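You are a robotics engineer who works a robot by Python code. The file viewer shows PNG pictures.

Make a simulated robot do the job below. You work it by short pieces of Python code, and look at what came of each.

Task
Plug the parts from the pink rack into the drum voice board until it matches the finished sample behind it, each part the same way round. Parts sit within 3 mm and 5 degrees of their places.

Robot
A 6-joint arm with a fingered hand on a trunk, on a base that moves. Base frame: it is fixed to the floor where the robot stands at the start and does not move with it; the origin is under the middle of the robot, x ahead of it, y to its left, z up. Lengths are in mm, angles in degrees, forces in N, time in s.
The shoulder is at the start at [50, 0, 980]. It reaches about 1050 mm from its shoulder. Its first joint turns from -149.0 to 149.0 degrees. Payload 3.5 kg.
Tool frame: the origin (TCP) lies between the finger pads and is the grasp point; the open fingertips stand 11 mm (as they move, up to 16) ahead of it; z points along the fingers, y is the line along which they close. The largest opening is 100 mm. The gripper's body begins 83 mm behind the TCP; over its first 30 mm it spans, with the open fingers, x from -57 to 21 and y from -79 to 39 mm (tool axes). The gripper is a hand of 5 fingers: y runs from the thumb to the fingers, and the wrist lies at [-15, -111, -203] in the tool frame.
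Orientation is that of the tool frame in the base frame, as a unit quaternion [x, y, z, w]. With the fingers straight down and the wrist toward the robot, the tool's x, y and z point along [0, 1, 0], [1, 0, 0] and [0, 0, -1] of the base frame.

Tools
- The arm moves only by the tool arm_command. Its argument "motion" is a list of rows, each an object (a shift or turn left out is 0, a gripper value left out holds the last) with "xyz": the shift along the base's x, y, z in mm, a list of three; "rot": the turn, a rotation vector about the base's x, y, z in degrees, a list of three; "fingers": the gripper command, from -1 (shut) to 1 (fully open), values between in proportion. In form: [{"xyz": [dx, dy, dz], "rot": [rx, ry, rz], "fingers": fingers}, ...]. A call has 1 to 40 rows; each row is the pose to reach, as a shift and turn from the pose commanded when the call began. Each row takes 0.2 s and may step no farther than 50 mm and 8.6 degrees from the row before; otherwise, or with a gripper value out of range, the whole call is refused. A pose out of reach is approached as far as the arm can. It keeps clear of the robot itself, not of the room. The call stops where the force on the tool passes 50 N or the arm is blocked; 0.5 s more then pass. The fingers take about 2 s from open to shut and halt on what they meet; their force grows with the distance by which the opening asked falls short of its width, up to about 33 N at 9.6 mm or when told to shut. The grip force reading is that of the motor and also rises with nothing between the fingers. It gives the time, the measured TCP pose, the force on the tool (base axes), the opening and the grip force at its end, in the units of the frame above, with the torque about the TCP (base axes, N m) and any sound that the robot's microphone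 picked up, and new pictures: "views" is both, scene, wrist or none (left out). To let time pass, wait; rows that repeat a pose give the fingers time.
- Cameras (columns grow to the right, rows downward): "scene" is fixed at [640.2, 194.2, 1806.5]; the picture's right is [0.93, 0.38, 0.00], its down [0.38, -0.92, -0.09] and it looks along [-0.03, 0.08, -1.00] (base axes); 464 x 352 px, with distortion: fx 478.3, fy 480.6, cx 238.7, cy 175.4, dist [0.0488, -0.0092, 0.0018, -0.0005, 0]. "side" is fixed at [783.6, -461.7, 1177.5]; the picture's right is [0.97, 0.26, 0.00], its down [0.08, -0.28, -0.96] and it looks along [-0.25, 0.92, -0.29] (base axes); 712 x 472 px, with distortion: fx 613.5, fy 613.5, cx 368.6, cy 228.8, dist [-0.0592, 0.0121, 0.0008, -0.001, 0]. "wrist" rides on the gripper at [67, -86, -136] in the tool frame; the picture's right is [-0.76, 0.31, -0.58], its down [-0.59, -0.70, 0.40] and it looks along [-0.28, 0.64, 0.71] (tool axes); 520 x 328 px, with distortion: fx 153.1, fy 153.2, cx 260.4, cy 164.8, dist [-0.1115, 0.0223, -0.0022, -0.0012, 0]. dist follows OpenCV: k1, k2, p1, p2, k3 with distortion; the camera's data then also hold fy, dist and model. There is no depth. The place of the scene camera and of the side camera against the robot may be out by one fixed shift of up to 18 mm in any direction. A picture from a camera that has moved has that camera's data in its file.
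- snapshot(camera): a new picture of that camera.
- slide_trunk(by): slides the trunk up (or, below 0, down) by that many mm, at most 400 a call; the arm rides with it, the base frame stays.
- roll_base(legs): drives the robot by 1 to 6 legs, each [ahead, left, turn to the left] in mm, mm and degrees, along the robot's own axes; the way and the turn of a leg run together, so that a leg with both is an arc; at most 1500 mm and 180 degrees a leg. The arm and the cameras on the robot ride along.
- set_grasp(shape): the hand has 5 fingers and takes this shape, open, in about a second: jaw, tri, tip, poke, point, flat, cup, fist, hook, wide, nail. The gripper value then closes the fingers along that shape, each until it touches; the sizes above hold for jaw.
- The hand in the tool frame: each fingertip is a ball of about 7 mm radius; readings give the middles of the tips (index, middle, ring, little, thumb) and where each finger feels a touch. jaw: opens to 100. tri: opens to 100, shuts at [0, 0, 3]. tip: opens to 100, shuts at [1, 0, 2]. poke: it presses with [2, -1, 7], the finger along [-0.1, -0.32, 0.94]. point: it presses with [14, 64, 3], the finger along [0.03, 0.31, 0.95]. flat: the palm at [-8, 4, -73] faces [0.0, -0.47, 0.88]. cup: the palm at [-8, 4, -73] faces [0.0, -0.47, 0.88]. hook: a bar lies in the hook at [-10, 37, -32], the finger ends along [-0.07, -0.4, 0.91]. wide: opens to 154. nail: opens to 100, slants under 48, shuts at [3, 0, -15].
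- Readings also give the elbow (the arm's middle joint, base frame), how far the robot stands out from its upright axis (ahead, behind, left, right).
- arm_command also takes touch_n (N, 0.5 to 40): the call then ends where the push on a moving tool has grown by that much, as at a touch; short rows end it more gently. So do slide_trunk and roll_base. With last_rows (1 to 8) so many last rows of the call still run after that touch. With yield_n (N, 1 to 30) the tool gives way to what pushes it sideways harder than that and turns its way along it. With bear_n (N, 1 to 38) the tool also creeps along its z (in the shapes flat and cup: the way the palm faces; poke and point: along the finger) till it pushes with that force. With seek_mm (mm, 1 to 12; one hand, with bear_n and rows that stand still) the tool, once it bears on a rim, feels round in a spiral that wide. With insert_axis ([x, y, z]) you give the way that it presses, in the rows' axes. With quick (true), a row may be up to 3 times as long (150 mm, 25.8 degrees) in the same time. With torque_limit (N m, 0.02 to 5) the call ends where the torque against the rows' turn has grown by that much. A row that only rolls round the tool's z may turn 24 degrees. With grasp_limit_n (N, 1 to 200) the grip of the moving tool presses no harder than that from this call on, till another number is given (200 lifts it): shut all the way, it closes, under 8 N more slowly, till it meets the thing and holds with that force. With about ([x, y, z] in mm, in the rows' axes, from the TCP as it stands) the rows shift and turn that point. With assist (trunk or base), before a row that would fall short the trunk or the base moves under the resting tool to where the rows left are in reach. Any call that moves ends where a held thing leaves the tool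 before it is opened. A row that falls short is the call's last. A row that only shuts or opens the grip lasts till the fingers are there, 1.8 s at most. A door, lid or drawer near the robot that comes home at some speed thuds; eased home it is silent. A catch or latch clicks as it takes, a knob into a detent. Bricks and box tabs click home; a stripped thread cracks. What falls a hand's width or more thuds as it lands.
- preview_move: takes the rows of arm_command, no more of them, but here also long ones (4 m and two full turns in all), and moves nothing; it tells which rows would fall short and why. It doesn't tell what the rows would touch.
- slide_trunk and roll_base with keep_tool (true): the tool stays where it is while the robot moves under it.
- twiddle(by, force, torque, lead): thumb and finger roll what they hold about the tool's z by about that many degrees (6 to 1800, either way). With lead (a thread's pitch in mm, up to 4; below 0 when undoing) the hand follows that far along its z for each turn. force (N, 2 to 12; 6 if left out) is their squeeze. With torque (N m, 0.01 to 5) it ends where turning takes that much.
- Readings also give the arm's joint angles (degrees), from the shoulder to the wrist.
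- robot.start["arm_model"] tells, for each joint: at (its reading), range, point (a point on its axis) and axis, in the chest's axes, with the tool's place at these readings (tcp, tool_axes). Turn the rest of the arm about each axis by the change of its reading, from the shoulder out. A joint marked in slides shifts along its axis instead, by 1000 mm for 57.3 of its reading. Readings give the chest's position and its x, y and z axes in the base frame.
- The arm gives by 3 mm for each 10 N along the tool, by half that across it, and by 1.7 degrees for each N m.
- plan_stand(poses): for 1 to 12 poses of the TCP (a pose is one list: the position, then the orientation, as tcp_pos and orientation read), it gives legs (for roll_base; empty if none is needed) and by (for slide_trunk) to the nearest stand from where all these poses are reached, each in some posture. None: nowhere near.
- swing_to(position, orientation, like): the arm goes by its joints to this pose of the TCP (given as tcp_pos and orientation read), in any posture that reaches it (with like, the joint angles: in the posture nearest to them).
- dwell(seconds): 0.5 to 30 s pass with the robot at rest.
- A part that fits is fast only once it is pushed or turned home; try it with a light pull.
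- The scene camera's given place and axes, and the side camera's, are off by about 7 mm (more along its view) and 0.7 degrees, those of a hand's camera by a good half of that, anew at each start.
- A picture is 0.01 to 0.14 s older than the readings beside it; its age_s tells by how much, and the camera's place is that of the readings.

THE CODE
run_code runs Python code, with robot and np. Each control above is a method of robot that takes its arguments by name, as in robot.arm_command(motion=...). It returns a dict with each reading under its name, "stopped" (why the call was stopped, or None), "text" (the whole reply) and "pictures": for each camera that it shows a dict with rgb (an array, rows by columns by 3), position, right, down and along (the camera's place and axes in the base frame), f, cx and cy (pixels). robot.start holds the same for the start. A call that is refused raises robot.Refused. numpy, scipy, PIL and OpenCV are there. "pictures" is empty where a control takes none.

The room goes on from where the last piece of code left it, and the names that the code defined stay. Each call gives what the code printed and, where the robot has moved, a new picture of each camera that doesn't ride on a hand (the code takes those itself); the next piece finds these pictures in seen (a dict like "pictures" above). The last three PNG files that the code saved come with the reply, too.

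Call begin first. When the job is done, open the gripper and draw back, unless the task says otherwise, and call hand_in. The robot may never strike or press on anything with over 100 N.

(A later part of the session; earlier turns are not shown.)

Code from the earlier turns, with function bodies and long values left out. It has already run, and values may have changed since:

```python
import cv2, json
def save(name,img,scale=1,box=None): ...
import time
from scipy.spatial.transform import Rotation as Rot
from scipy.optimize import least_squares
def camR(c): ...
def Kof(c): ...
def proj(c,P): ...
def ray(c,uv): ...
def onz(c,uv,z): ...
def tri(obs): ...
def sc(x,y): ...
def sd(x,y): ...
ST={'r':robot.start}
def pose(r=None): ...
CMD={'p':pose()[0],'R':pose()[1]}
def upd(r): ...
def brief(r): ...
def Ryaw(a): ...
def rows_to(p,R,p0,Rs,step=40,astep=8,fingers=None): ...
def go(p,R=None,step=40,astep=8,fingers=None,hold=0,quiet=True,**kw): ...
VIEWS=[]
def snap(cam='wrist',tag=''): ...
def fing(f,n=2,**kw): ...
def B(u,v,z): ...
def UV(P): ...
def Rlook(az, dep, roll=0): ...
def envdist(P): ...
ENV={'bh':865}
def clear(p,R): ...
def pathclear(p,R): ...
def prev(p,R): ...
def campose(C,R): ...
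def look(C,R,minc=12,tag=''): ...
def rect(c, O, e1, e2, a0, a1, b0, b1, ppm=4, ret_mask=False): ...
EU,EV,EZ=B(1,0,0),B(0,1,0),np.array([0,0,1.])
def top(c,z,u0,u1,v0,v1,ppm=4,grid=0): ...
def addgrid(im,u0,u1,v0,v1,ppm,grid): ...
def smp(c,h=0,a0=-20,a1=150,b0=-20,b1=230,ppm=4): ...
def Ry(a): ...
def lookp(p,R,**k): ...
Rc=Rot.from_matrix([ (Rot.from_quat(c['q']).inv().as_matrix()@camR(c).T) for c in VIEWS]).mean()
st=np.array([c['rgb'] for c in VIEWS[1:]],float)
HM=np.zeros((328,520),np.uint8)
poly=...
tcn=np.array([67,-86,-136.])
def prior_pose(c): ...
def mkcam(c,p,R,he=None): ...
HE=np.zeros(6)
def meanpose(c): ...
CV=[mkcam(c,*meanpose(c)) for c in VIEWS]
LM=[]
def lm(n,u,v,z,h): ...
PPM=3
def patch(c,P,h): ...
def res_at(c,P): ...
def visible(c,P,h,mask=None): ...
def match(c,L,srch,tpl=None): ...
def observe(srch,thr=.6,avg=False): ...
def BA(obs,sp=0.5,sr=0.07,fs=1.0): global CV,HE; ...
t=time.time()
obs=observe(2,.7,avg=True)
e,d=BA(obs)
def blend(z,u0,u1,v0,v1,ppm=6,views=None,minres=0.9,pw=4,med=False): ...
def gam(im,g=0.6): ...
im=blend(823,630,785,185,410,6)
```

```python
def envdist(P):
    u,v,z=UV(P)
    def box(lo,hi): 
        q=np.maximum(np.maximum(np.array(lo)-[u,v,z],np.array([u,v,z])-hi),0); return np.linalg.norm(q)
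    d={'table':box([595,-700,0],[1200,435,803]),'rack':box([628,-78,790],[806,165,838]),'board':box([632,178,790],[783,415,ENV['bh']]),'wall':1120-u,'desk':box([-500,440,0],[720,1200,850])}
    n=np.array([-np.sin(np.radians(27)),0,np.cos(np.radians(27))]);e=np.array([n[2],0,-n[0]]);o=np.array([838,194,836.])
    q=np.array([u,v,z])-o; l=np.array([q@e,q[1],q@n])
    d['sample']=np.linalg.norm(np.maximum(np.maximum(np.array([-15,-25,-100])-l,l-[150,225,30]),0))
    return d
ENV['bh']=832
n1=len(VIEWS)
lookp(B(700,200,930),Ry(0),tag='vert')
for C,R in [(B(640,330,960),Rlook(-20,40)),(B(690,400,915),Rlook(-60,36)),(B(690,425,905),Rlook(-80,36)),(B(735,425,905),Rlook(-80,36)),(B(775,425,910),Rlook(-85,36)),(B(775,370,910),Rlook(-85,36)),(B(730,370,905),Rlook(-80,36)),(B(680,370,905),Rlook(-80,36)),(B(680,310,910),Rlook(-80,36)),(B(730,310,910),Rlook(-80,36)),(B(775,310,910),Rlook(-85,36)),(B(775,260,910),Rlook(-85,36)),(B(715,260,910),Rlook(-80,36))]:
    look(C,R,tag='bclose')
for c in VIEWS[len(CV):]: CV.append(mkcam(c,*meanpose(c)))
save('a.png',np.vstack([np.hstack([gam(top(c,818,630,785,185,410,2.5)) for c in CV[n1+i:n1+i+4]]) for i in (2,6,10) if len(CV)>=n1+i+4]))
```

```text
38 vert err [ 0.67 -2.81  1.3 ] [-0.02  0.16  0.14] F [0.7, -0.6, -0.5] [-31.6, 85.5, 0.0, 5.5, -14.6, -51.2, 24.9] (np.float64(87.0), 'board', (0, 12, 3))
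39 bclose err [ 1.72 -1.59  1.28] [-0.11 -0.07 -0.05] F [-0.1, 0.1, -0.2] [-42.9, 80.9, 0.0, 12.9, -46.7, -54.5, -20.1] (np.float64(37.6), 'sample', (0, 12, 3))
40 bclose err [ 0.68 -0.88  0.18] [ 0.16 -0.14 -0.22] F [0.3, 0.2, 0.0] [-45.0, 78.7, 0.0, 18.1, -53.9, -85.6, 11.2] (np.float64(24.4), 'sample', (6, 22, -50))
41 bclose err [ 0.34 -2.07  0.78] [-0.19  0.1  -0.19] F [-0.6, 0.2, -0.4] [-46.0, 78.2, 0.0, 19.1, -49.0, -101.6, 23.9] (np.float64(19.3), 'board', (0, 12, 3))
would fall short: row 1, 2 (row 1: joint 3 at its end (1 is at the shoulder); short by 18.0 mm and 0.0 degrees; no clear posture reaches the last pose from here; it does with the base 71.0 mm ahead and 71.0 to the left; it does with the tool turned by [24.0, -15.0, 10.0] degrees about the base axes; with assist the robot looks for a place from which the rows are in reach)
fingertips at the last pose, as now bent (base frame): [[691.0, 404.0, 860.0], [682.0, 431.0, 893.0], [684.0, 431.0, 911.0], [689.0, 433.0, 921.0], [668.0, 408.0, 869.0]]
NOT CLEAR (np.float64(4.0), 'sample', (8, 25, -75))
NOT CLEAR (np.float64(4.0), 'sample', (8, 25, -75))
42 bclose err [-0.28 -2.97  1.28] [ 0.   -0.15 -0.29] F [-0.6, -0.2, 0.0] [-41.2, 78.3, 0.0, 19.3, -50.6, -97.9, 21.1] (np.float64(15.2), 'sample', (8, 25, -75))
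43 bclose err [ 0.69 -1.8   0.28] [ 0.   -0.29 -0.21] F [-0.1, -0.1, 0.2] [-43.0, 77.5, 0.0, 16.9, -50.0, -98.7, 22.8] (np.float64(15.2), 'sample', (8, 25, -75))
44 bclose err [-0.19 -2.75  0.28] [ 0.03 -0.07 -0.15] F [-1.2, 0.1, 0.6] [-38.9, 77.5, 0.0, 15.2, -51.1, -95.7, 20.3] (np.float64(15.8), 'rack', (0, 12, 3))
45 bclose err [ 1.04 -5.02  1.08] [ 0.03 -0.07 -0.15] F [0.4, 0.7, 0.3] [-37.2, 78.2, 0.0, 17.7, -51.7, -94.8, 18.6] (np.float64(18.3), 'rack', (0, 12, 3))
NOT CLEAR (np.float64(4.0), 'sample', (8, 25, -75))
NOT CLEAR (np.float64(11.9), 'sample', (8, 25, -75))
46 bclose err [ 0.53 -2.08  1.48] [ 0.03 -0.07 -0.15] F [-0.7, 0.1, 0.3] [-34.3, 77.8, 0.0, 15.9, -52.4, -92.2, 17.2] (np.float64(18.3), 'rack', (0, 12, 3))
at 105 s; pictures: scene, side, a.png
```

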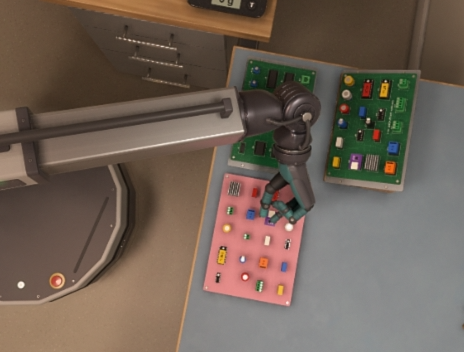

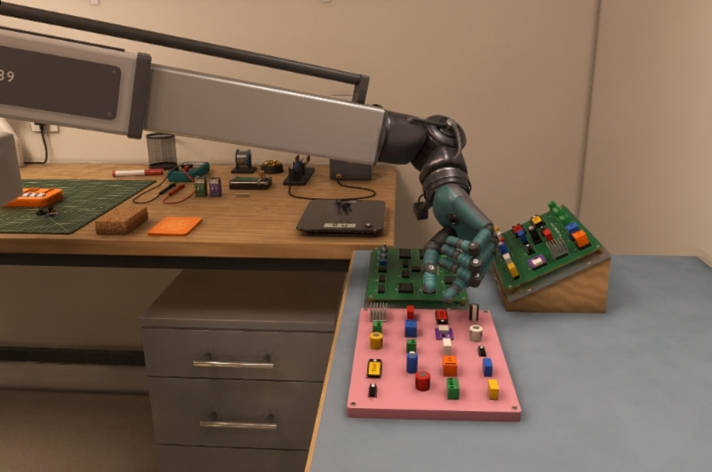

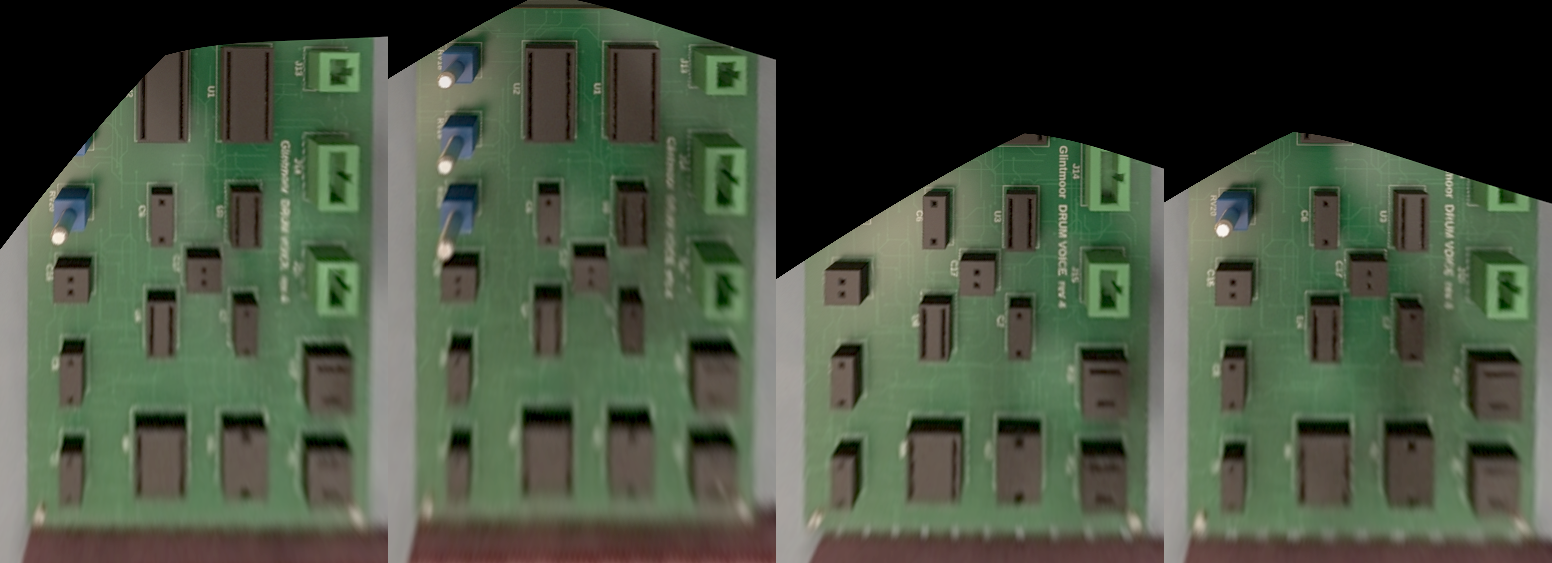

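```python
for C,R in [(B(715,200,920),Rlook(-80,36)),(B(760,150,920),Rlook(-80,36)),(B(680,150,920),Rlook(-80,36)),(B(680,80,915),Rlook(-80,36)),(B(770,80,915),Rlook(-80,36)),(B(770,10,915),Rlook(-80,36)),(B(690,10,915),Rlook(-80,36)),(B(640,10,920),Rlook(-30,34)),(B(560,0,890),Rlook(0,22)),(B(560,90,890),Rlook(0,22)),(B(570,180,890),Rlook(0,22)),(B(570,260,890),Rlook(0,22)),(B(580,345,890),Rlook(0,22))]:
    look(C,R,tag='rclose')
lookp(B(700,200,930),Ry(0),tag='vert')
for c in VIEWS[len(CV):]: CV.append(mkcam(c,*meanpose(c)))
print(len(CV))
save('a.png',np.vstack([np.hstack([gam(c['rgb'][:,:330],.7) for c in CV[-6:-3]]),np.hstack([gam(c['rgb'][:,:330],.7) for c in CV[-3:]])]),1.7)
```

```text
47 rclose err [ 1.45 -1.83  1.98] [ 0.03 -0.07 -0.15] F [-0.7, 0.0, 0.5] [-29.8, 78.1, 0.0, 14.6, -53.3, -89.0, 14.3] (np.float64(18.3), 'rack', (0, 12, 3))
48 rclose err [ 1.1  -2.17  1.98] [-0.04 -0.14 -0.1 ] F [0.0, -0.3, 0.4] [-25.1, 78.6, 0.0, 16.3, -54.2, -85.5, 11.2] (np.float64(28.3), 'rack', (0, 12, 3))
49 rclose err [ 0.8  -2.27  1.98] [-0.06 -0.23  0.05] F [0.2, -0.4, 0.5] [-26.7, 77.3, 0.0, 11.9, -54.0, -86.0, 13.2] (np.float64(28.3), 'rack', (0, 12, 3))
50 rclose err [ 0.4  -1.65  0.88] [ 0.03 -0.07 -0.15] F [-0.1, -0.2, 0.5] [-20.8, 76.6, 0.0, 11.2, -55.0, -81.0, 10.3] (np.float64(24.4), 'rack', (0, 12, 3))
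51 rclose err [ 0.24 -1.67 -0.02] [-0.13 -0.1  -0.38] F [-0.3, -0.1, 0.0] [-19.8, 78.0, 0.0, 16.2, -54.9, -81.1, 8.6] (np.float64(27.6), 'rack', (0, 12, 3))
52 rclose err [1.64 0.15 0.78] [ 0.   -0.29 -0.21] F [0.7, 0.1, 0.7] [-14.4, 78.1, 0.0, 15.9, -55.4, -76.7, 5.6] (np.float64(27.6), 'rack', (0, 12, 3))
53 rclose err [ 2.54 -2.14  1.48] [-0.09 -0.3  -0.09] F [0.0, 0.1, 0.0] [-14.6, 76.7, 0.0, 11.5, -55.8, -76.0, 6.8] (np.float64(49.0), 'rack', (67, -86, -136))
54 rclose err [-0.6  -0.43  1.65] [-0.11 -0.03 -0.14] F [-1.0, 0.2, 0.9] [-16.3, 75.7, 0.0, 7.6, -51.4, -36.6, -24.1] (np.float64(34.8), 'rack', (0, 12, 3))
55 rclose err [-0.85 -1.56  0.07] [-0.33  0.27 -0.26] F [-0.1, 0.9, 0.4] [-15.7, 68.8, 0.0, 2.0, -72.3, -3.5, -16.4] (np.float64(34.8), 'rack', (0, 12, 3))
56 rclose err [ 0.47 -1.73  1.97] [-0.12  0.12 -0.36] F [0.5, -0.3, 0.2] [-26.2, 69.3, 0.0, 2.7, -81.2, -13.3, -3.7] (np.float64(42.4), 'rack', (0, 12, 3))
57 rclose err [ 0.51 -1.81 -0.93] [-0.12  0.12 -0.36] F [-0.7, 0.9, -1.0] [-35.4, 70.6, 0.0, 4.8, -78.7, -22.1, -3.0] (np.float64(42.4), 'rack', (0, 12, 3))
58 rclose err [ 0.32 -0.7   1.07] [-0.12  0.12 -0.36] F [-0.9, 0.4, 0.2] [-42.9, 71.8, 0.0, 6.8, -76.9, -29.3, -2.2] (np.float64(43.4), 'rack', (0, 12, 3))
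59 rclose err [-1.19 -2.2   0.37] [-0.03  0.11 -0.3 ] F [-0.7, -0.2, -0.5] [-49.1, 73.3, 0.0, 9.8, -75.0, -35.4, -2.3] (np.float64(48.4), 'board', (0, 12, 3))
60 vert err [ 0.27 -0.11  1.8 ] [-0.02  0.16 -0.02] F [-1.0, 0.4, 0.1] [-31.9, 85.5, 0.0, 5.5, -14.9, -51.2, 25.5] (np.float64(48.4), 'board', (0, 12, 3))
61
at 126 s; pictures: scene, side, a.png
```

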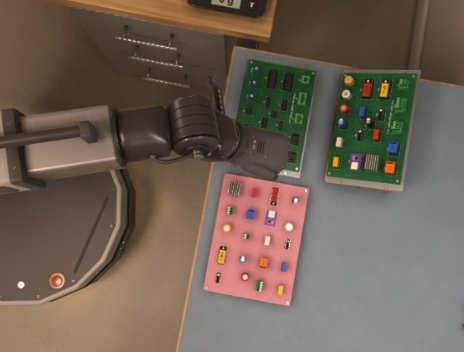

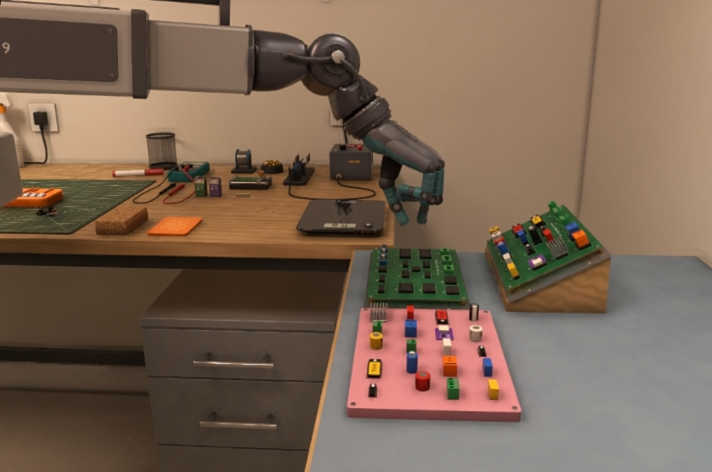

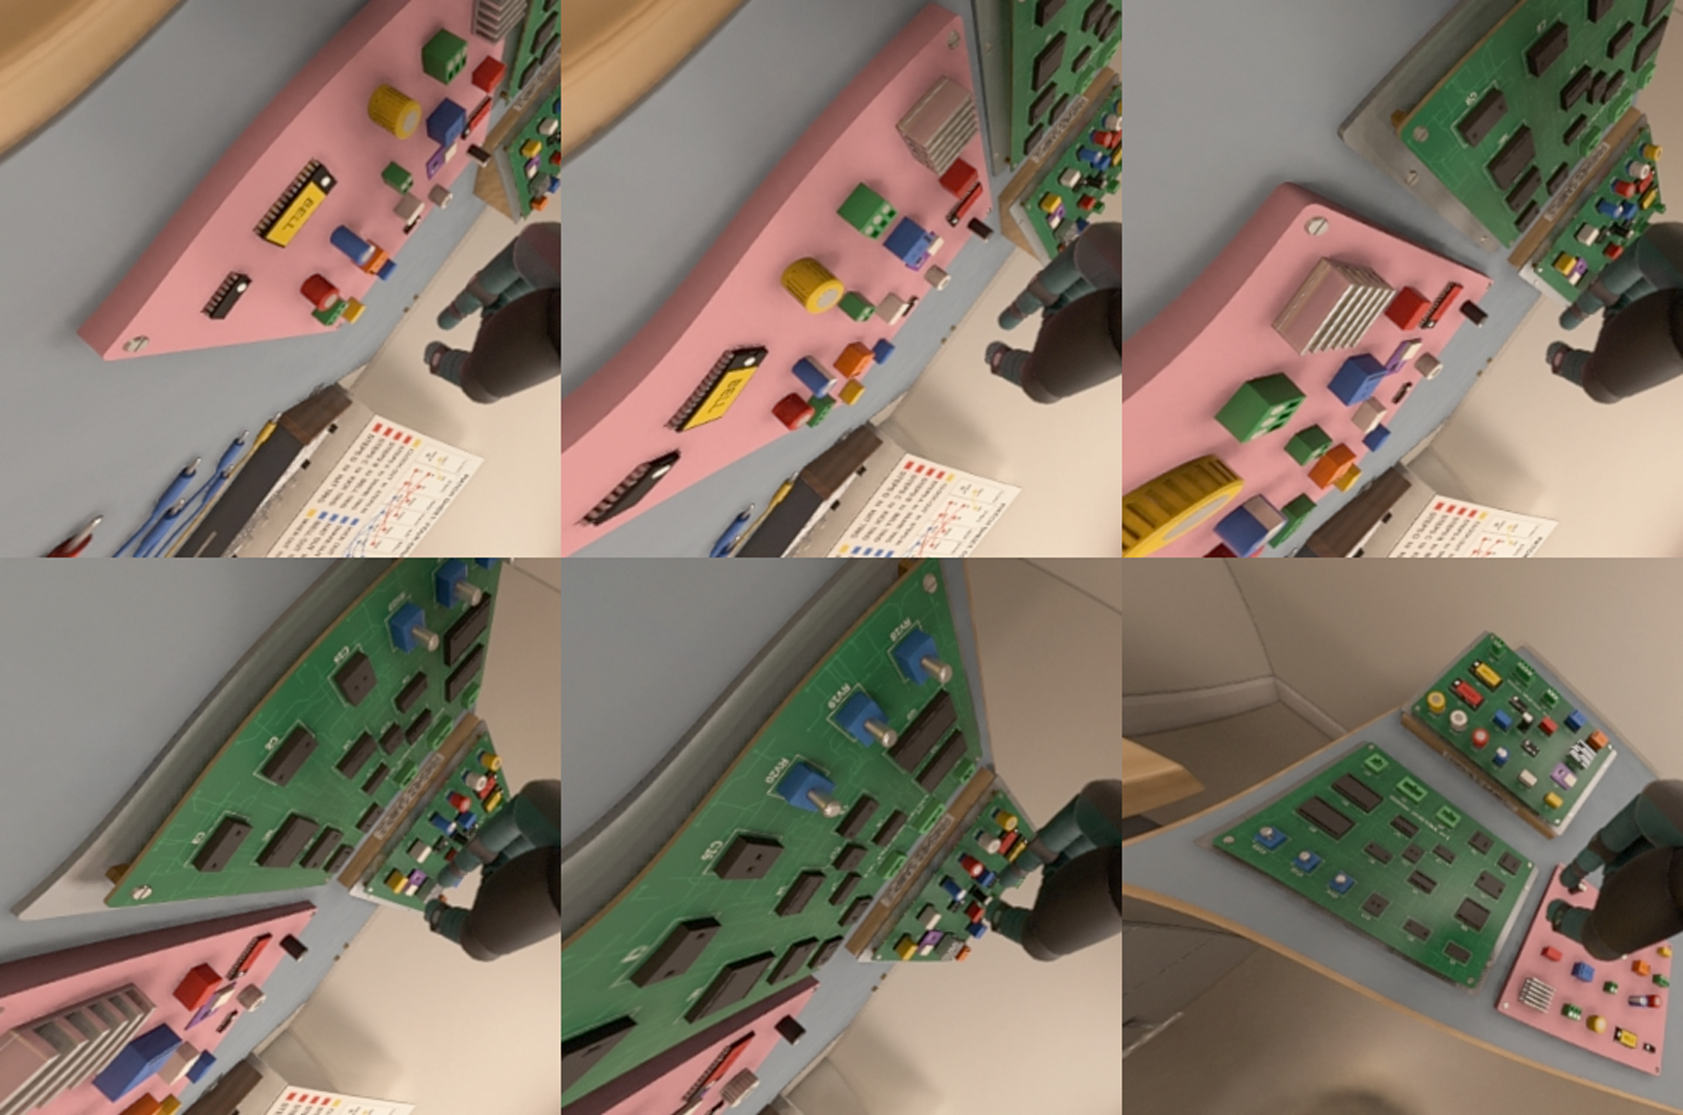

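```python
t=time.time()
LM=[L for L in LM if L['n'] not in('u2','u2b','u1b','wk','rs0','rs1','rs2','rs3','kick','bell','ic1')]
for i,(u,v) in enumerate([(636,-71),(799,-73),(638.5,156),(801,154)]): lm('rs%d'%i,u,v,813.4,4.5)
lm('bell',654.5,-6,817,6);lm('ic1',655.5,-44,817,4);lm('kick',741,136,817,6)
for n,u,v in [('lu2',680,372),('lu1',714.5,371),('lc6',686,322),('lu3',718,321),('lu4',683,278),('lc7',720,277),('lm1',679,224),('lhs',713,223),('lc17',700,298),('lk2',749,255),('lk1',749,216),('lj15',751,297),('lj14',751,340),('lj13',752,382)]: lm(n,u,v,814.3,4.5)
obs=observe(2.5,.7);e,d=BA(obs);print(time.time()-t)
obs=observe(1.5,.75,avg=True);e,d=BA(obs);print(time.time()-t)
print(np.bincount([o[0] for o in obs]))
for j,L in enumerate(LM):
    k=[i for i,o in enumerate(obs) if o[1]==j]
    print(L['n'],UV(L['P']),len(k),np.round(np.median(np.linalg.norm(e[k],axis=1)),2) if k else '',end=' | ')
```

```text
obs 795 med 0.12447786116349306 HE [3.74 2.29 3.08] [-0.01 -0.56  0.  ] sd [0.19 0.17 0.15] pose sd [0.37 0.37 0.32] [0.02 0.01 0.02]
13.800698518753052
obs 1002 med 0.12345677765350237 HE [3.74 2.23 3.05] [-0.02 -0.56  0.  ] sd [0.18 0.17 0.15] pose sd [0.38 0.36 0.33] [0.02 0.01 0.02]
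25.788435459136963
[ 0 44  0  0  0  0  0  0  0  0 34 41 40 26 16 13  8  5 10 11 25 51 22 43 45 38 26 30 28 28 10 15 10  8 10 26 35 31 45 30 25 15 16 19 11  7  6  5  4  8  6  2  0
  4  5  2  1  3  8  6 45]
bs0 [643.52 195.29 815.25] 19 0.12 | bs1 [775.53 194.41 814.77] 16 0.16 | bs2 [644.48 400.52 815.17] 9 0.15 | bs3 [775.93 397.56 815.27] 12 0.15 | belldot [651.66  10.89 816.99] 15 0.13 | ic2 [782.83  46.77 816.81] 13 0.12 | kickdot [741.78 121.19 817.09] 17 0.1 | dac [741.16  79.79 814.64] 17 0.2 | dacw [742.02  96.2  817.73] 20 0.16 | yk [652.84  50.21 828.69] 11 0.12 | rk [708.18 -36.41 828.23] 13 0.14 | brel [698.27  91.3  827.5 ] 16 0.15 | orel [741.89  -8.75 827.33] 13 0.11 | t3 [654.1   88.44 826.82] 18 0.15 | t2 [697.83  39.81 826.63] 20 0.1 | t4 [742.83 -51.09 826.51] 11 0.09 | txt345 [745.95 341.96 814.23] 18 0.09 | txt325 [746.12 323.45 814.14] 20 0.1 | txt305 [745.96 303.47 814.15] 20 0.09 | txt290 [745.83 288.11 814.1 ] 18 0.09 | c5 [658.22 216.52 814.68] 18 0.14 | c3 [656.86 256.39 814.47] 15 0.12 | c16 [657.61 295.41 814.38] 15 0.12 | u4 [694.51 276.7  814.54] 18 0.15 | c6 [695.28 321.9  814.56] 17 0.07 | c17 [710.74 297.42 814.52] 19 0.07 | c7 [727.6  274.2  814.66] 19 0.12 | u3 [728.78 317.31 814.57] 18 0.12 | m1 [694.56 221.29 815.15] 14 0.23 | hs [726.25 220.08 816.25] 19 0.4 | k1 [761.69 213.21 815.08] 18 0.13 | k2 [761.9  252.22 814.95] 18 0.14 | u1 [728.94 353.54 815.02] 15 0.18 | j3 [762.05 295.04 821.41] 17 0.13 | j4 [761.38 337.86 821.39] 17 0.17 | j2 [761.86 379.08 821.38] 14 0.12 | l5 [649.16 217.27 814.36] 18 0.14 | l3 [647.32 256.92 814.21] 17 0.17 | l16 [647.07 295.86 814.33] 17 0.14 | lr20 [646.64 325.46 814.34] 14 0.1 | lr19 [647.45 354.23 814.33] 11 0.08 | lr18 [647.24 383.24 814.19] 10 0.14 | rs0 [636.1  -70.72 813.77] 6 0.09 | rs1 [801.03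 -74.49 812.42] 3 0.07 | rs2 [638.55 155.9  813.57] 10 0.09 | rs3 [802.77 154.11 813.07] 5 0.19 | bell [654.44  -6.15 817.27] 13 0.1 | ic1 [655.77 -44.22 817.02] 12 0.1 | kick [741.59 135.89 816.94] 19 0.16 | lu2 [679.86 371.65 814.24] 13 0.09 | lu1 [714.36 370.57 814.38] 16 0.11 | lc6 [686.1  321.64 814.26] 19 0.09 | lu3 [718.84 321.33 814.26] 20 0.15 | lu4 [683.13 278.34 814.29] 23 0.1 | lc7 [720.27 277.52 814.17] 23 0.1 | lm1 [679.05 224.13 814.19] 19 0.13 | lhs [712.81 223.08 813.97] 21 0.1 | lc17 [700.36 297.57 814.19] 21 0.16 | lk2 [748.96 254.89 814.08] 20 0.11 | lk1 [748.98 216.14 814.06] 19 0.14 | lj15 [751.05 296.82 814.14] 17 0.14 | lj14 [751.59 340.24 814.13] 15 0.16 | lj13 [751.92 381.76 814.11] 14 0.16 |
at 126 s; pictures: none, as the robot has not moved
```

```python
from scipy.ndimage import map_coordinates
cnt=np.bincount([o[0] for o in obs],minlength=len(CV))
GOOD=[i for i in range(len(CV)) if cnt[i]>=4]
for c in CV: c['f32']=(255*(c['rgb']/255.)**0.7).astype(np.float32)
def samp(c,P):
    sh=P.shape[:-1];uv=proj(c,P.reshape(-1,3)).astype(np.float32)
    n=len(uv);pad=(-n)%100;uv2=np.r_[uv,np.zeros((pad,2),np.float32)].reshape(-1,100,2)
    return cv2.remap(c['f32'],uv2[...,0],uv2[...,1],cv2.INTER_CUBIC).reshape(-1,3)[:n].reshape(*sh,3)
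def edges(x,shape):
    u,v,z,w,l,a=x;e1=B(np.cos(np.radians(a)),np.sin(np.radians(a)),0);e2=np.cross(EZ,e1);C=B(u,v,z);out=[]
    if shape=='box':
        for n,t,dn,dt in((e1,e2,w/2,l/2),(-e1,e2,w/2,l/2),(e2,e1,l/2,w/2),(-e2,e1,l/2,w/2)):
            for s0,s1 in((-.8,0),(0,.8)): out.append((C+n*dn+t*dt*np.linspace(s0,s1,6)[:,None],np.tile(n,(6,1))))
    else:
        for k in range(8):
            an=np.radians(k*45+np.linspace(-20,20,6));n=np.cos(an)[:,None]*e1+np.sin(an)[:,None]*e2
            out.append((C+n*w/2,n))
    return out
def fit_top(x,shape='box',rng=(2,1.3,1.0,0.8),minres=0.6,views=None,far_only=False):
    x=np.array(x,float);views=[CV[i] for i in GOOD] if views is None else views
    vs=[c for c in views if visible(c,B(*x[:3]),max(x[3],x[4])/2+1) and res_at(c,B(*x[:3]))>minres]
    for r in rng:
        ss=np.arange(-r,r+.01,.1);O=[]
        E=edges(x,shape)
        for c in vs:
            for k,(P,n) in enumerate(E):
                if far_only and (c['position']-P.mean(0))@n.mean(0)>5: continue
                pr=samp(c,P[None]+n[None]*ss[:,None,None]).mean(1)
                g=np.linalg.norm(pr[4:]-pr[:-4],axis=1);i=g.argmax()
                if i in(0,len(g)-1) or g[i]<4: continue
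                Q=P.mean(0)+n.mean(0)/np.linalg.norm(n.mean(0))*ss[i+2]
                O.append((c['position'],Q,k,min(g[i]/15,1.)*min(res_at(c,Q),1.5)))
        if len(O)<8: return x,0,9
        Cs=np.array([o[0] for o in O]);Qs=np.array([o[1] for o in O]);ks=np.array([o[2] for o in O]);ws=np.array([o[3] for o in O]);x0=x.copy()
        def f(y):
            E=edges(y,shape);Pm=np.array([p.mean(0) for p,n in E])[ks];N=np.array([n.mean(0)/np.linalg.norm(n.mean(0)) for p,n in E])[ks]
            Q=Cs+(Qs-Cs)*((y[2]-Cs[:,2])/(Qs[:,2]-Cs[:,2]))[:,None]
            return np.r_[((Q-Pm)*N).sum(1)*ws,(y-x0)*0.02]
        sol=least_squares(f,x,loss='cauchy',f_scale=0.2);x=sol.x
    return x,len(O),np.median(np.abs(sol.fun[:-6]))
SOCK={'yf':(657,218,818,9,21),'wf':(657,258,818,9,21),'bc':(657.5,296.5,818,14,14),'ic_a':(694,278,818,12,22),'bf':(694.5,322,818,9,21),'kc':(711.5,298,818,14,14),'rf':(728,277,818,9,21),'ic_b':(728,321,818,12,22),
'dac':(693,223,818,21,27),'hs':(727,222,818,19,27),'orel':(761.5,215.5,818,19,22),'brel':(761.5,255,818,19,22),'kick':(694.5,372,818,20,38),'bell':(729,371,818,20,38),
't3':(762.5,296.5,822,15,20),'t4':(762.5,340,822,15,26),'t2':(763,381.5,822,15,15)}
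SF={}
for k,(u,v,z,w,l) in SOCK.items():
    SF[k],n,e_=fit_top([u,v,z,w,l,0]);print(k,SF[k],n,round(e_,2))
```

```text
yf [656.99 218.68 818.81  10.35  21.85  -0.48] 91 0.12
wf [657.17 258.31 819.2   10.35  21.28  -0.58] 85 0.12
bc [657.48 296.16 819.02  15.19  13.84  -0.37] 108 0.1
ic_a [692.66 278.06 818.59  11.96  22.69  -0.32] 99 0.11
bf [694.78 322.03 815.5   11.36  21.98   1.14] 98 0.11
kc [710.41 299.77 818.74  16.11  13.84  -0.21] 93 0.08
rf [728.5  277.56 818.51   9.28  20.77  -1.45] 68 0.08
ic_b [726.55 321.68 818.53  12.79  22.57  -0.6 ] 71 0.15
dac [692.27 224.14 818.78  21.7   27.75   0.02] 86 0.16
hs [727.12 223.59 818.23  20.74  27.65  -0.66] 74 0.12
orel [761.8  215.95 818.64  18.18  19.74  -0.16] 44 0.05
brel [761.06 255.37 818.58  20.27  22.76  -0.39] 31 0.03
kick [694.63 372.28 814.87  20.73  39.5   -0.15] 66 0.06
bell [728.77 372.15 817.42  18.92  38.82  -0.44] 42 0.08
t3 [762.23 297.63 821.52  15.25  20.34  -0.7 ] 64 0.11
t4 [762.57 340.57 821.43  15.43  25.24  -1.17] 39 0.05
t2 [762.66 381.54 821.59  15.17  15.04  -0.58] 39 0.07
at 126 s; pictures: none, as the robot has not moved
```

```python
def crop(u,v,z,hu,hv,ppm=8,nbest=5,views=None,g=0.55,contrast=True):
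    P=B(u,v,z);views=[CV[i] for i in GOOD] if views is None else views
    vs=[c for c in views if visible(c,P,min(hu,hv)*0.6)]
    def sc_(c):
        d=P-c['position'];return res_at(c,P)*(-d[2]/np.linalg.norm(d))
    vs=sorted(vs,key=sc_,reverse=True)[:nbest]
    acc=0;W=0
    for c in vs:
        im,m=rect(c,P,EU,EV,-hu,hu,-hv,hv,ppm,True);w=m*sc_(c)**2;acc=acc+im*w[...,None];W=W+w
    im=255*((acc/np.maximum(W,1e-9)[...,None])/255)**g
    if contrast:
        lo,hi=np.percentile(im,[.2,97]);im=(im-lo)/(hi-lo)*255
    return im.clip(0,255).astype(np.uint8)
def mark(im,ppm,name,w=None,l=None):
    im=im.copy();H,W=im.shape[:2];cx,cy=W//2,H//2
    for k in range(-20,21,1):
        L=6 if k%5==0 else 3
        cv2.line(im,(cx+k*ppm,H-1),(cx+k*ppm,H-1-L),(255,255,0));cv2.line(im,(0,cy+k*ppm),(L,cy+k*ppm),(255,255,0))
    for y in range(0,H,6): im[y,cx]=(255,255,0)
    for x in range(0,W,6): im[cy,x]=(255,255,0)
    if w:
        for sx in(-1,1):
            for sy in(-1,1): cv2.circle(im,(int(round(cx+sx*w/2*ppm)),int(round(cy+sy*l/2*ppm))),2,(255,0,255),-1)
    cv2.putText(im,name,(10,14),0,.45,(255,255,255),1);return im
def tile(ims,n):
    while len(ims)%n: ims=ims+[np.zeros_like(ims[0])]
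    return np.vstack([np.hstack(ims[i:i+n]) for i in range(0,len(ims),n)])
SC={k:list(x[:2])+[818.7] for k,x in SF.items()}
SC['bf']=[693.5,322,818.7];SC['kick']=[693.5,372,818.7];SC['bell']=[728,371.7,818.7];SC['rf']=[727.5,277.5,818.7]
for k in('t2','t3','t4'): SC[k][2]=821.5
save('a.png',tile([mark(crop(*SC[k],14,22),8,'%s %.1f %.1f'%(k,*SC[k][:2])) for k in SC],6))
```

```text
at 126 s; pictures: a.png
```

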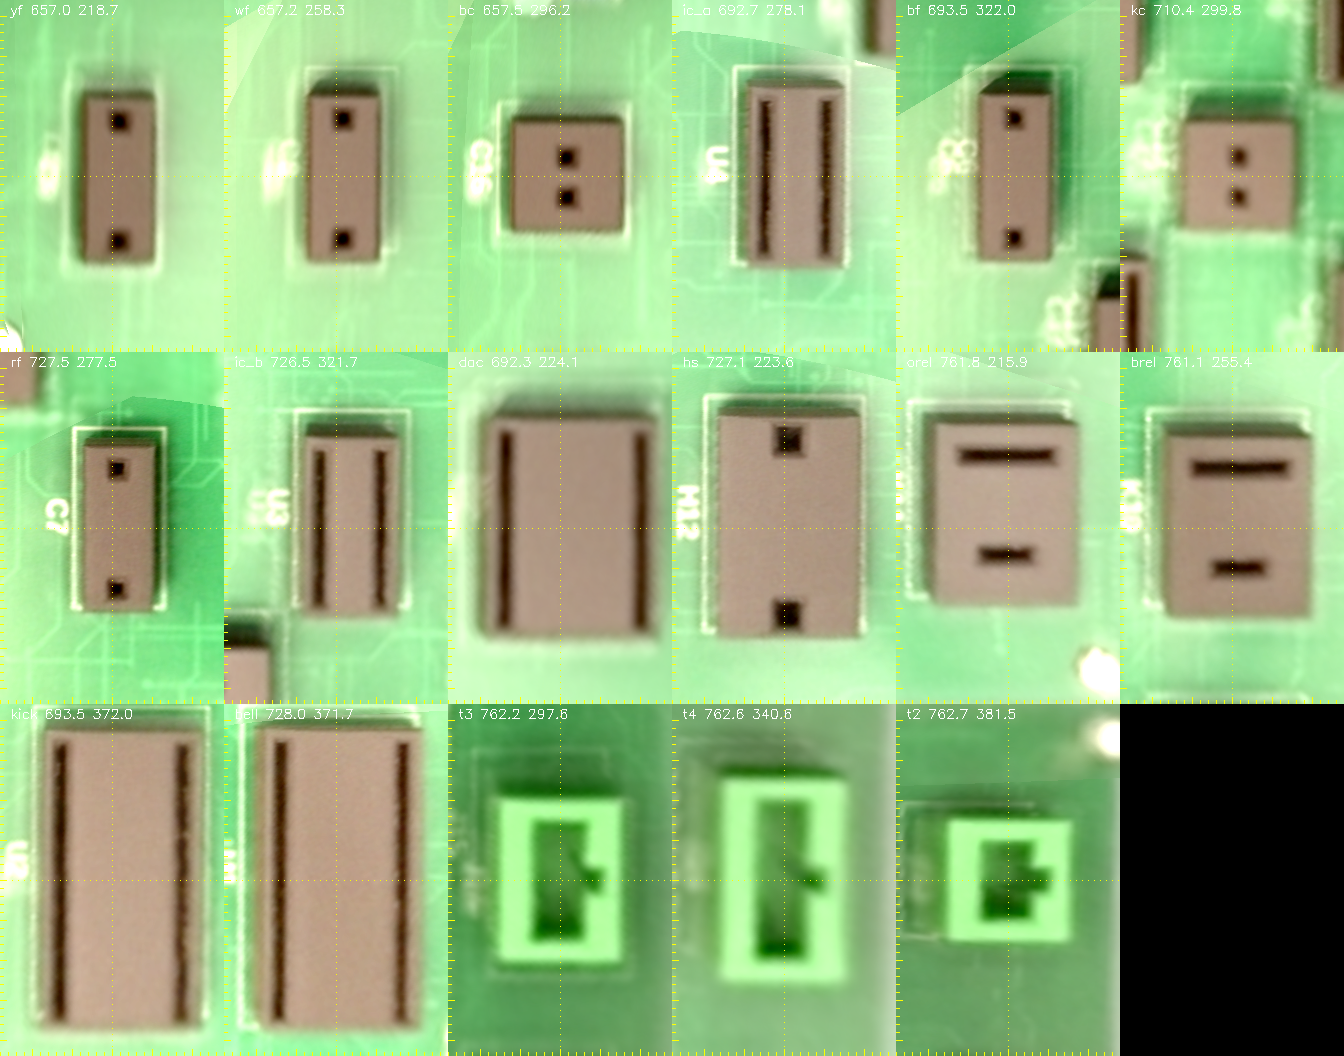

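```python
DEST={'yf':(657.9,218.0),'wf':(658.1,258.0),'bc':(658.4,296.0),'ic_a':(694.1,277.6),'bf':(694.25,321.75),'kc':(711.2,299.65),'rf':(728.05,277.4),'ic_b':(728.25,321.55),'dac':(693.9,223.8),'hs':(727.6,223.6),'orel':(761.7,217.7),'brel':(762.0,255.6),'kick':(694.7,371.7),'bell':(728.6,371.5),'t3':(762.35,297.55),'t4':(762.55,340.5),'t2':(762.85,381.45)}
PART={'hs':(654.5,131,831,22,26,'box'),'rf':(698,132,826,8,18,'box'),'kick':(741.5,132,817,14,36,'box'),'kc':(784,131,833,10,10,'cyl'),
't3':(654,88,826.7,12,15,'box'),'brel':(698,87.5,827.5,15,19,'box'),'dac':(741.5,87,814.6,22,30,'box'),'wk':(783,75,828.5,16,16,'cyl'),
'yk':(653,50,828.5,16,16,'cyl'),'t2':(697.5,41,826.7,12,10,'box'),'wf':(741,40,826,8,18,'box'),'ic_b':(782,41,817,7,19,'box'),
'bell':(654.5,-3,817,14,36,'box'),'bc':(697,-4,833,10,10,'cyl'),'orel':(741,-4,827.5,15,19,'box'),'bf':(782,-4,826,8,18,'box'),
'ic_a':(655,-48.5,817,7,19,'box'),'rk':(707,-36,828.5,16,16,'cyl'),'t4':(740.5,-50,826.7,12,20,'box'),'yf':(782,-50,826,8,18,'box')}
PF={}
for k,(u,v,z,w,l,sh) in PART.items():
    PF[k],n,e_=fit_top([u,v,z,w,l,0],sh,rng=(2.5,2,1.3,1,.8),far_only=True);print(k,PF[k],n,round(e_,2))
for k,v in(('rk',325.5),('wk',354.5),('yk',383.5)):
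    x,n,e_=fit_top([658.7,v,830,5,5,0],'cyl',rng=(2,1.3,1,.8));print(k,x,n,e_); SF[k]=x
save('a.png',tile([mark(crop(*PF[k][:3],15,21,contrast=False,g=.7),8,'%s %.1f %.1f %.1f'%(k,*PF[k][:3]),PF[k][3],PF[k][4]) for k in PF]+[mark(crop(*SF[k][:3],15,21,contrast=False,g=.7),8,'%s %.1f %.1f %.1f'%(k,*SF[k][:3])) for k in('rk','wk','yk')],6))
```

```text
hs [652.93 132.93 828.78  24.48  25.48  -0.56] 34 0.11
rf [698.02 131.97 826.05   9.07  17.79   0.09] 59 0.1
kick [740.2  131.8  816.54  13.59  35.61  -0.65] 40 0.11
kc [782.31 129.93 834.02   0.06  10.   -88.57] 0 9
t3 [655.43  87.17 826.38   9.01  13.53   0.36] 45 0.1
brel [697.9   86.32 827.13  14.83  18.5   -0.29] 55 0.08
dac [739.78  87.05 813.91  21.83  30.43   0.23] 32 0.1
wk [781.11  75.69 830.94  12.03  16.    -1.74] 0 9
yk [651.26  50.03 828.74  -0.2   16.    87.33] 31 0.13
t2 [697.27  42.04 826.68   8.4    7.96   0.76] 58 0.11
wf [739.56  41.63 826.39   8.74  17.77  -0.58] 43 0.07
ic_b [781.21  41.65 816.73   6.57  19.23  -5.75] 21 0.09
bell [655.36  -3.03 816.7   14.19  36.06  -0.79] 40 0.08
bc [697.41  -3.11 833.64   7.26  10.     1.67] 56 0.08
orel [739.16  -2.75 827.37  14.1   17.74  -0.98] 21 0.06
bf [781.6   -3.59 826.06   7.8   17.19   0.75] 16 0.07
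ic_a [655.15 -48.91 816.66   6.21  17.63  -0.47] 31 0.08
rk [708.11 -36.02 827.59  15.73  16.     2.32] 51 0.08
t4 [739.11 -48.58 826.71  11.3   18.18  -1.19] 17 0.1
yf [781.36 -48.49 826.54   7.64  17.65  -2.48] 8 0.04
rk [657.32 325.31 830.84   0.04   5.   105.34] 50 0.09493265186802614
wk [658.8  354.03 830.26   0.01   5.    88.27] 47 0.09151545672963447
yk [658.96 383.11 830.3   -0.01   5.   -90.47] 34 0.08970958956096778
at 126 s; pictures: a.png
```

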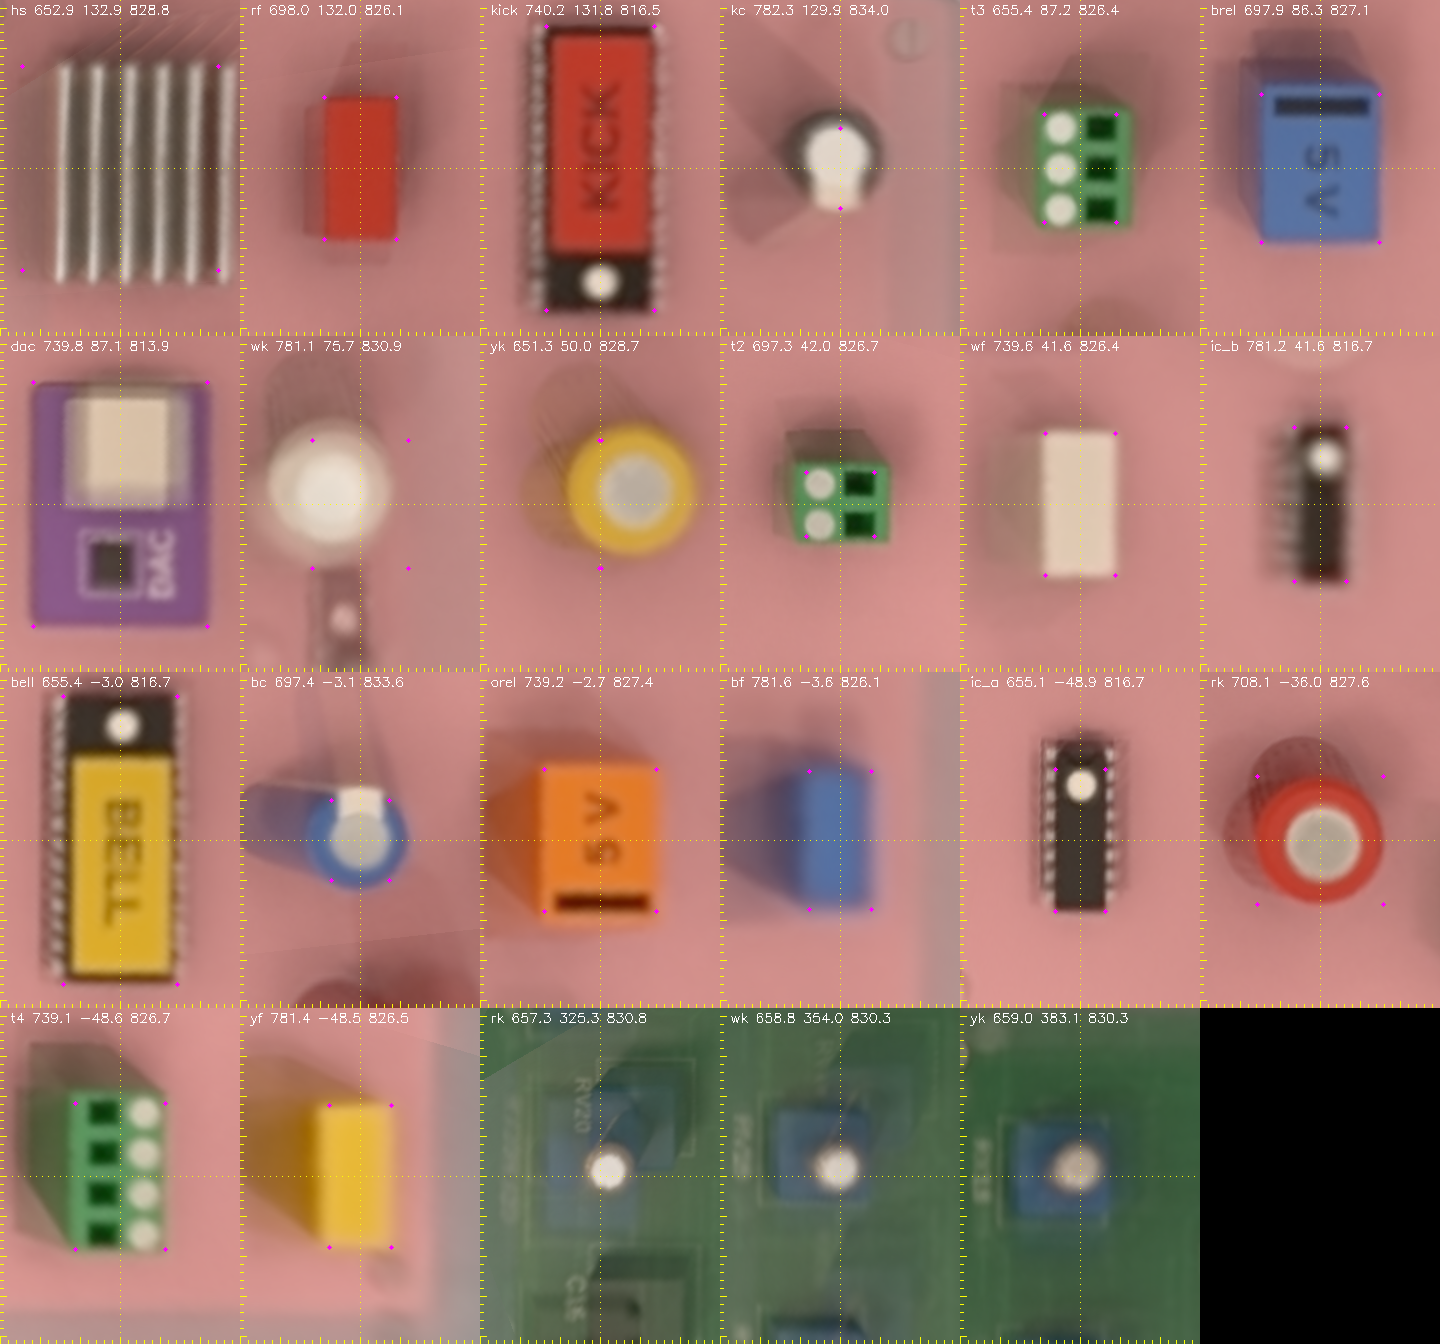

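```python
def grid(i,j):
    v=-2.8+45*j-0.0058*42*i; return (655.4+42*i+0.0058*(v+3),v)
SRC={k:grid(*ij) for k,ij in {'hs':(0,3),'rf':(1,3),'kick':(2,3),'kc':(3,3),'t3':(0,2),'brel':(1,2),'dac':(2,2),'t2':(1,1),'wf':(2,1),'ic_b':(3,1),'bell':(0,0),'bc':(1,0),'orel':(2,0),'bf':(3,0),'ic_a':(0,-1),'t4':(2,-1),'yf':(3,-1)}.items()}
SRC.update({'yk':(655.3,51.8),'rk':(708.1,-36.1),'wk':(779.7,77.3)})
DEST.update({'rk':(658.65,326.0),'wk':(658.8,354.9),'yk':(659.0,383.9)})
A0=-0.35
for L in LM: L['tpl']=np.mean([patch(CV[i],L['P'],L['h'])[0] for i in GOOD if visible(CV[i],L['P'],L['h'])],0); L['on']=True
HM2=HM.copy();cv2.fillPoly(HM2,[np.array([(236,200),(250,170),(270,150),(300,135),(300,250),(262,250),(236,228)])],1)
def locate(c,srch=2.5,verbose=False):
    p0,R0_=meanpose(c);cc=mkcam(c,p0,R0_)
    for it in range(2):
        Ps=[];uvs=[]
        for L in LM:
            if not L['on'] or not visible(cc,L['P'],L['h'],HM2): continue
            m=match(cc,L,srch if it==0 else 1.5)
            if m and m[1]>0.75: Ps.append(L['P']);uvs.append(proj(cc,m[0])[0])
        if len(Ps)<3: cc['nobs']=len(Ps);cc['sd']=np.ones(3)*.5;cc['res']=0;return cc
        Ps=np.array(Ps);uvs=np.array(uvs)
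        def f(x):
            k=mkcam(c,p0+x[:3],Rot.from_rotvec(x[3:],degrees=True)*R0_);e=(proj(k,Ps)-uvs)/0.2
            w=(1+(e**2).sum(1)/4)**-0.45
            return np.r_[(e*w[:,None]).ravel(),x[:3]/0.5,x[3:]/0.06]
        sol=least_squares(f,np.zeros(6));x=sol.x
        cc=mkcam(c,p0+x[:3],Rot.from_rotvec(x[3:],degrees=True)*R0_)
    cc['nobs']=len(Ps);cc['sd']=np.sqrt(np.diag(np.linalg.inv(sol.jac.T@sol.jac)))[:3];cc['res']=np.median(np.linalg.norm(proj(cc,Ps)-uvs,axis=1))
    return cc
def see(tag=''):
    cc=locate(snap(tag=tag));VIEWS.pop();ST['c']=cc;return cc
def rel(d=(0,0,0),rv=(0,0,0),step=40,hold=0,**kw):
    return go(CMD['p']+np.array(d,float),Rot.from_rotvec(rv,degrees=True)*CMD['R'],step=step,hold=hold,**kw)
go(B(700,250,870),Ry(A0),hold=2)
c=see();p_=c['p'];print(UV(c['p']),c['nobs'],c['sd'],c['res'],UV(CMD['p']))
for d in [(0,0,0),(.5,0,0),(.5,0,0),(.5,0,0),(-.5,0,0),(-.5,0,0),(-.5,0,0),(0,.5,0),(0,.5,0),(0,.5,0),(0,-.5,0),(0,-.5,0),(0,-.5,0),(0,-.5,0),(0,0,-.5),(0,0,-.5),(0,0,-.5),(0,0,.5),(0,0,.5),(0,0,.5)]:
    r=rel(B(*d),hold=1);c=see();print(d,UV(c['p']-CMD['p']),UV(np.array(r['tcp_pos'])-CMD['p']),(c['R']*CMD['R'].inv()).as_rotvec(degrees=True),c['nobs'],r['time_s'])
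```

```text
[701.48 249.12 871.65] 34 [0.09 0.08 0.14] 0.10791075377235601 [700. 250. 870.]
(0, 0, 0) [ 2.22 -0.41  1.17] [ 1.64 -0.64  1.3 ] [-0.08  0.07 -0.19] 34 127.6
(0.5, 0, 0) [ 1.73 -0.56  1.19] [ 1.1  -0.84  1.3 ] [-0.09  0.07 -0.18] 34 128.1
(0.5, 0, 0) [ 1.26 -0.51  1.26] [ 0.7  -0.86  1.3 ] [-0.14  0.06 -0.19] 34 128.6
(0.5, 0, 0) [ 0.73 -0.51  1.25] [ 0.1  -0.84  1.3 ] [-0.14  0.06 -0.19] 34 129.1
(-0.5, 0, 0) [ 1.25 -0.5   1.26] [ 0.6  -0.84  1.3 ] [-0.14  0.07 -0.19] 34 129.6
(-0.5, 0, 0) [ 1.73 -0.51  1.26] [ 1.1  -0.84  1.3 ] [-0.14  0.07 -0.19] 34 130.1
(-0.5, 0, 0) [ 0.81 -0.71  1.17] [-0.28  0.39  1.5 ] [-0.08  0.05 -0.16] 34 130.6
(0, 0.5, 0) [ 0.58 -1.06  1.84] [-0.15 -1.37  1.5 ] [-0.17  0.05 -0.2 ] 34 131.1
(0, 0.5, 0) [ 0.93 -0.73  0.77] [ 1.02 -1.2   0.  ] [-0.14  0.05 -0.22] 34 131.8
(0, 0.5, 0) [ 0.42 -0.24  1.63] [-0.47 -0.56  1.7 ] [-0.11  0.06 -0.2 ] 34 132.3
(0, -0.5, 0) [ 0.24 -0.75  1.39] [ 0.04 -0.99  1.6 ] [-0.07  0.04 -0.19] 34 132.8
(0, -0.5, 0) [ 0.23 -0.23  1.35] [-0.03 -0.37  1.5 ] [-0.07  0.04 -0.2 ] 34 133.3
(0, -0.5, 0) [ 0.82 -0.39  1.08] [ 0.15 -0.42  1.6 ] [-0.16  0.06 -0.2 ] 34 134.0
(0, -0.5, 0) [0.78 0.09 1.1 ] [ 0.04 -0.    1.6 ] [-0.16  0.06 -0.2 ] 34 134.5
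(0, 0, -0.5) [ 0.6  -0.97  1.25] [-1.75 -0.23  1.9 ] [-0.11  0.03 -0.21] 34 135.0
(0, 0, -0.5) [ 0.23 -0.82  0.61] [ 0.15 -1.36  0.1 ] [-0.15  0.03 -0.22] 34 135.5
(0, 0, -0.5) [ 0.27 -0.79  1.17] [ 0.15 -1.36  0.7 ] [-0.2   0.02 -0.22] 34 136.0
(0, 0, 0.5) [ 0.26 -0.79  0.67] [ 0.15 -1.36  0.1 ] [-0.2   0.02 -0.22] 34 136.5
(0, 0, 0.5) [ 0.03 -0.85  0.94] [-0.25 -0.86  0.9 ] [-0.17  0.07 -0.18] 34 137.0
(0, 0, 0.5) [ 0.02 -0.67  1.61] [-1.54 -0.68  0.6 ] [-0.15  0.09 -0.19] 34 137.6
at 138 s; pictures: scene, side
```

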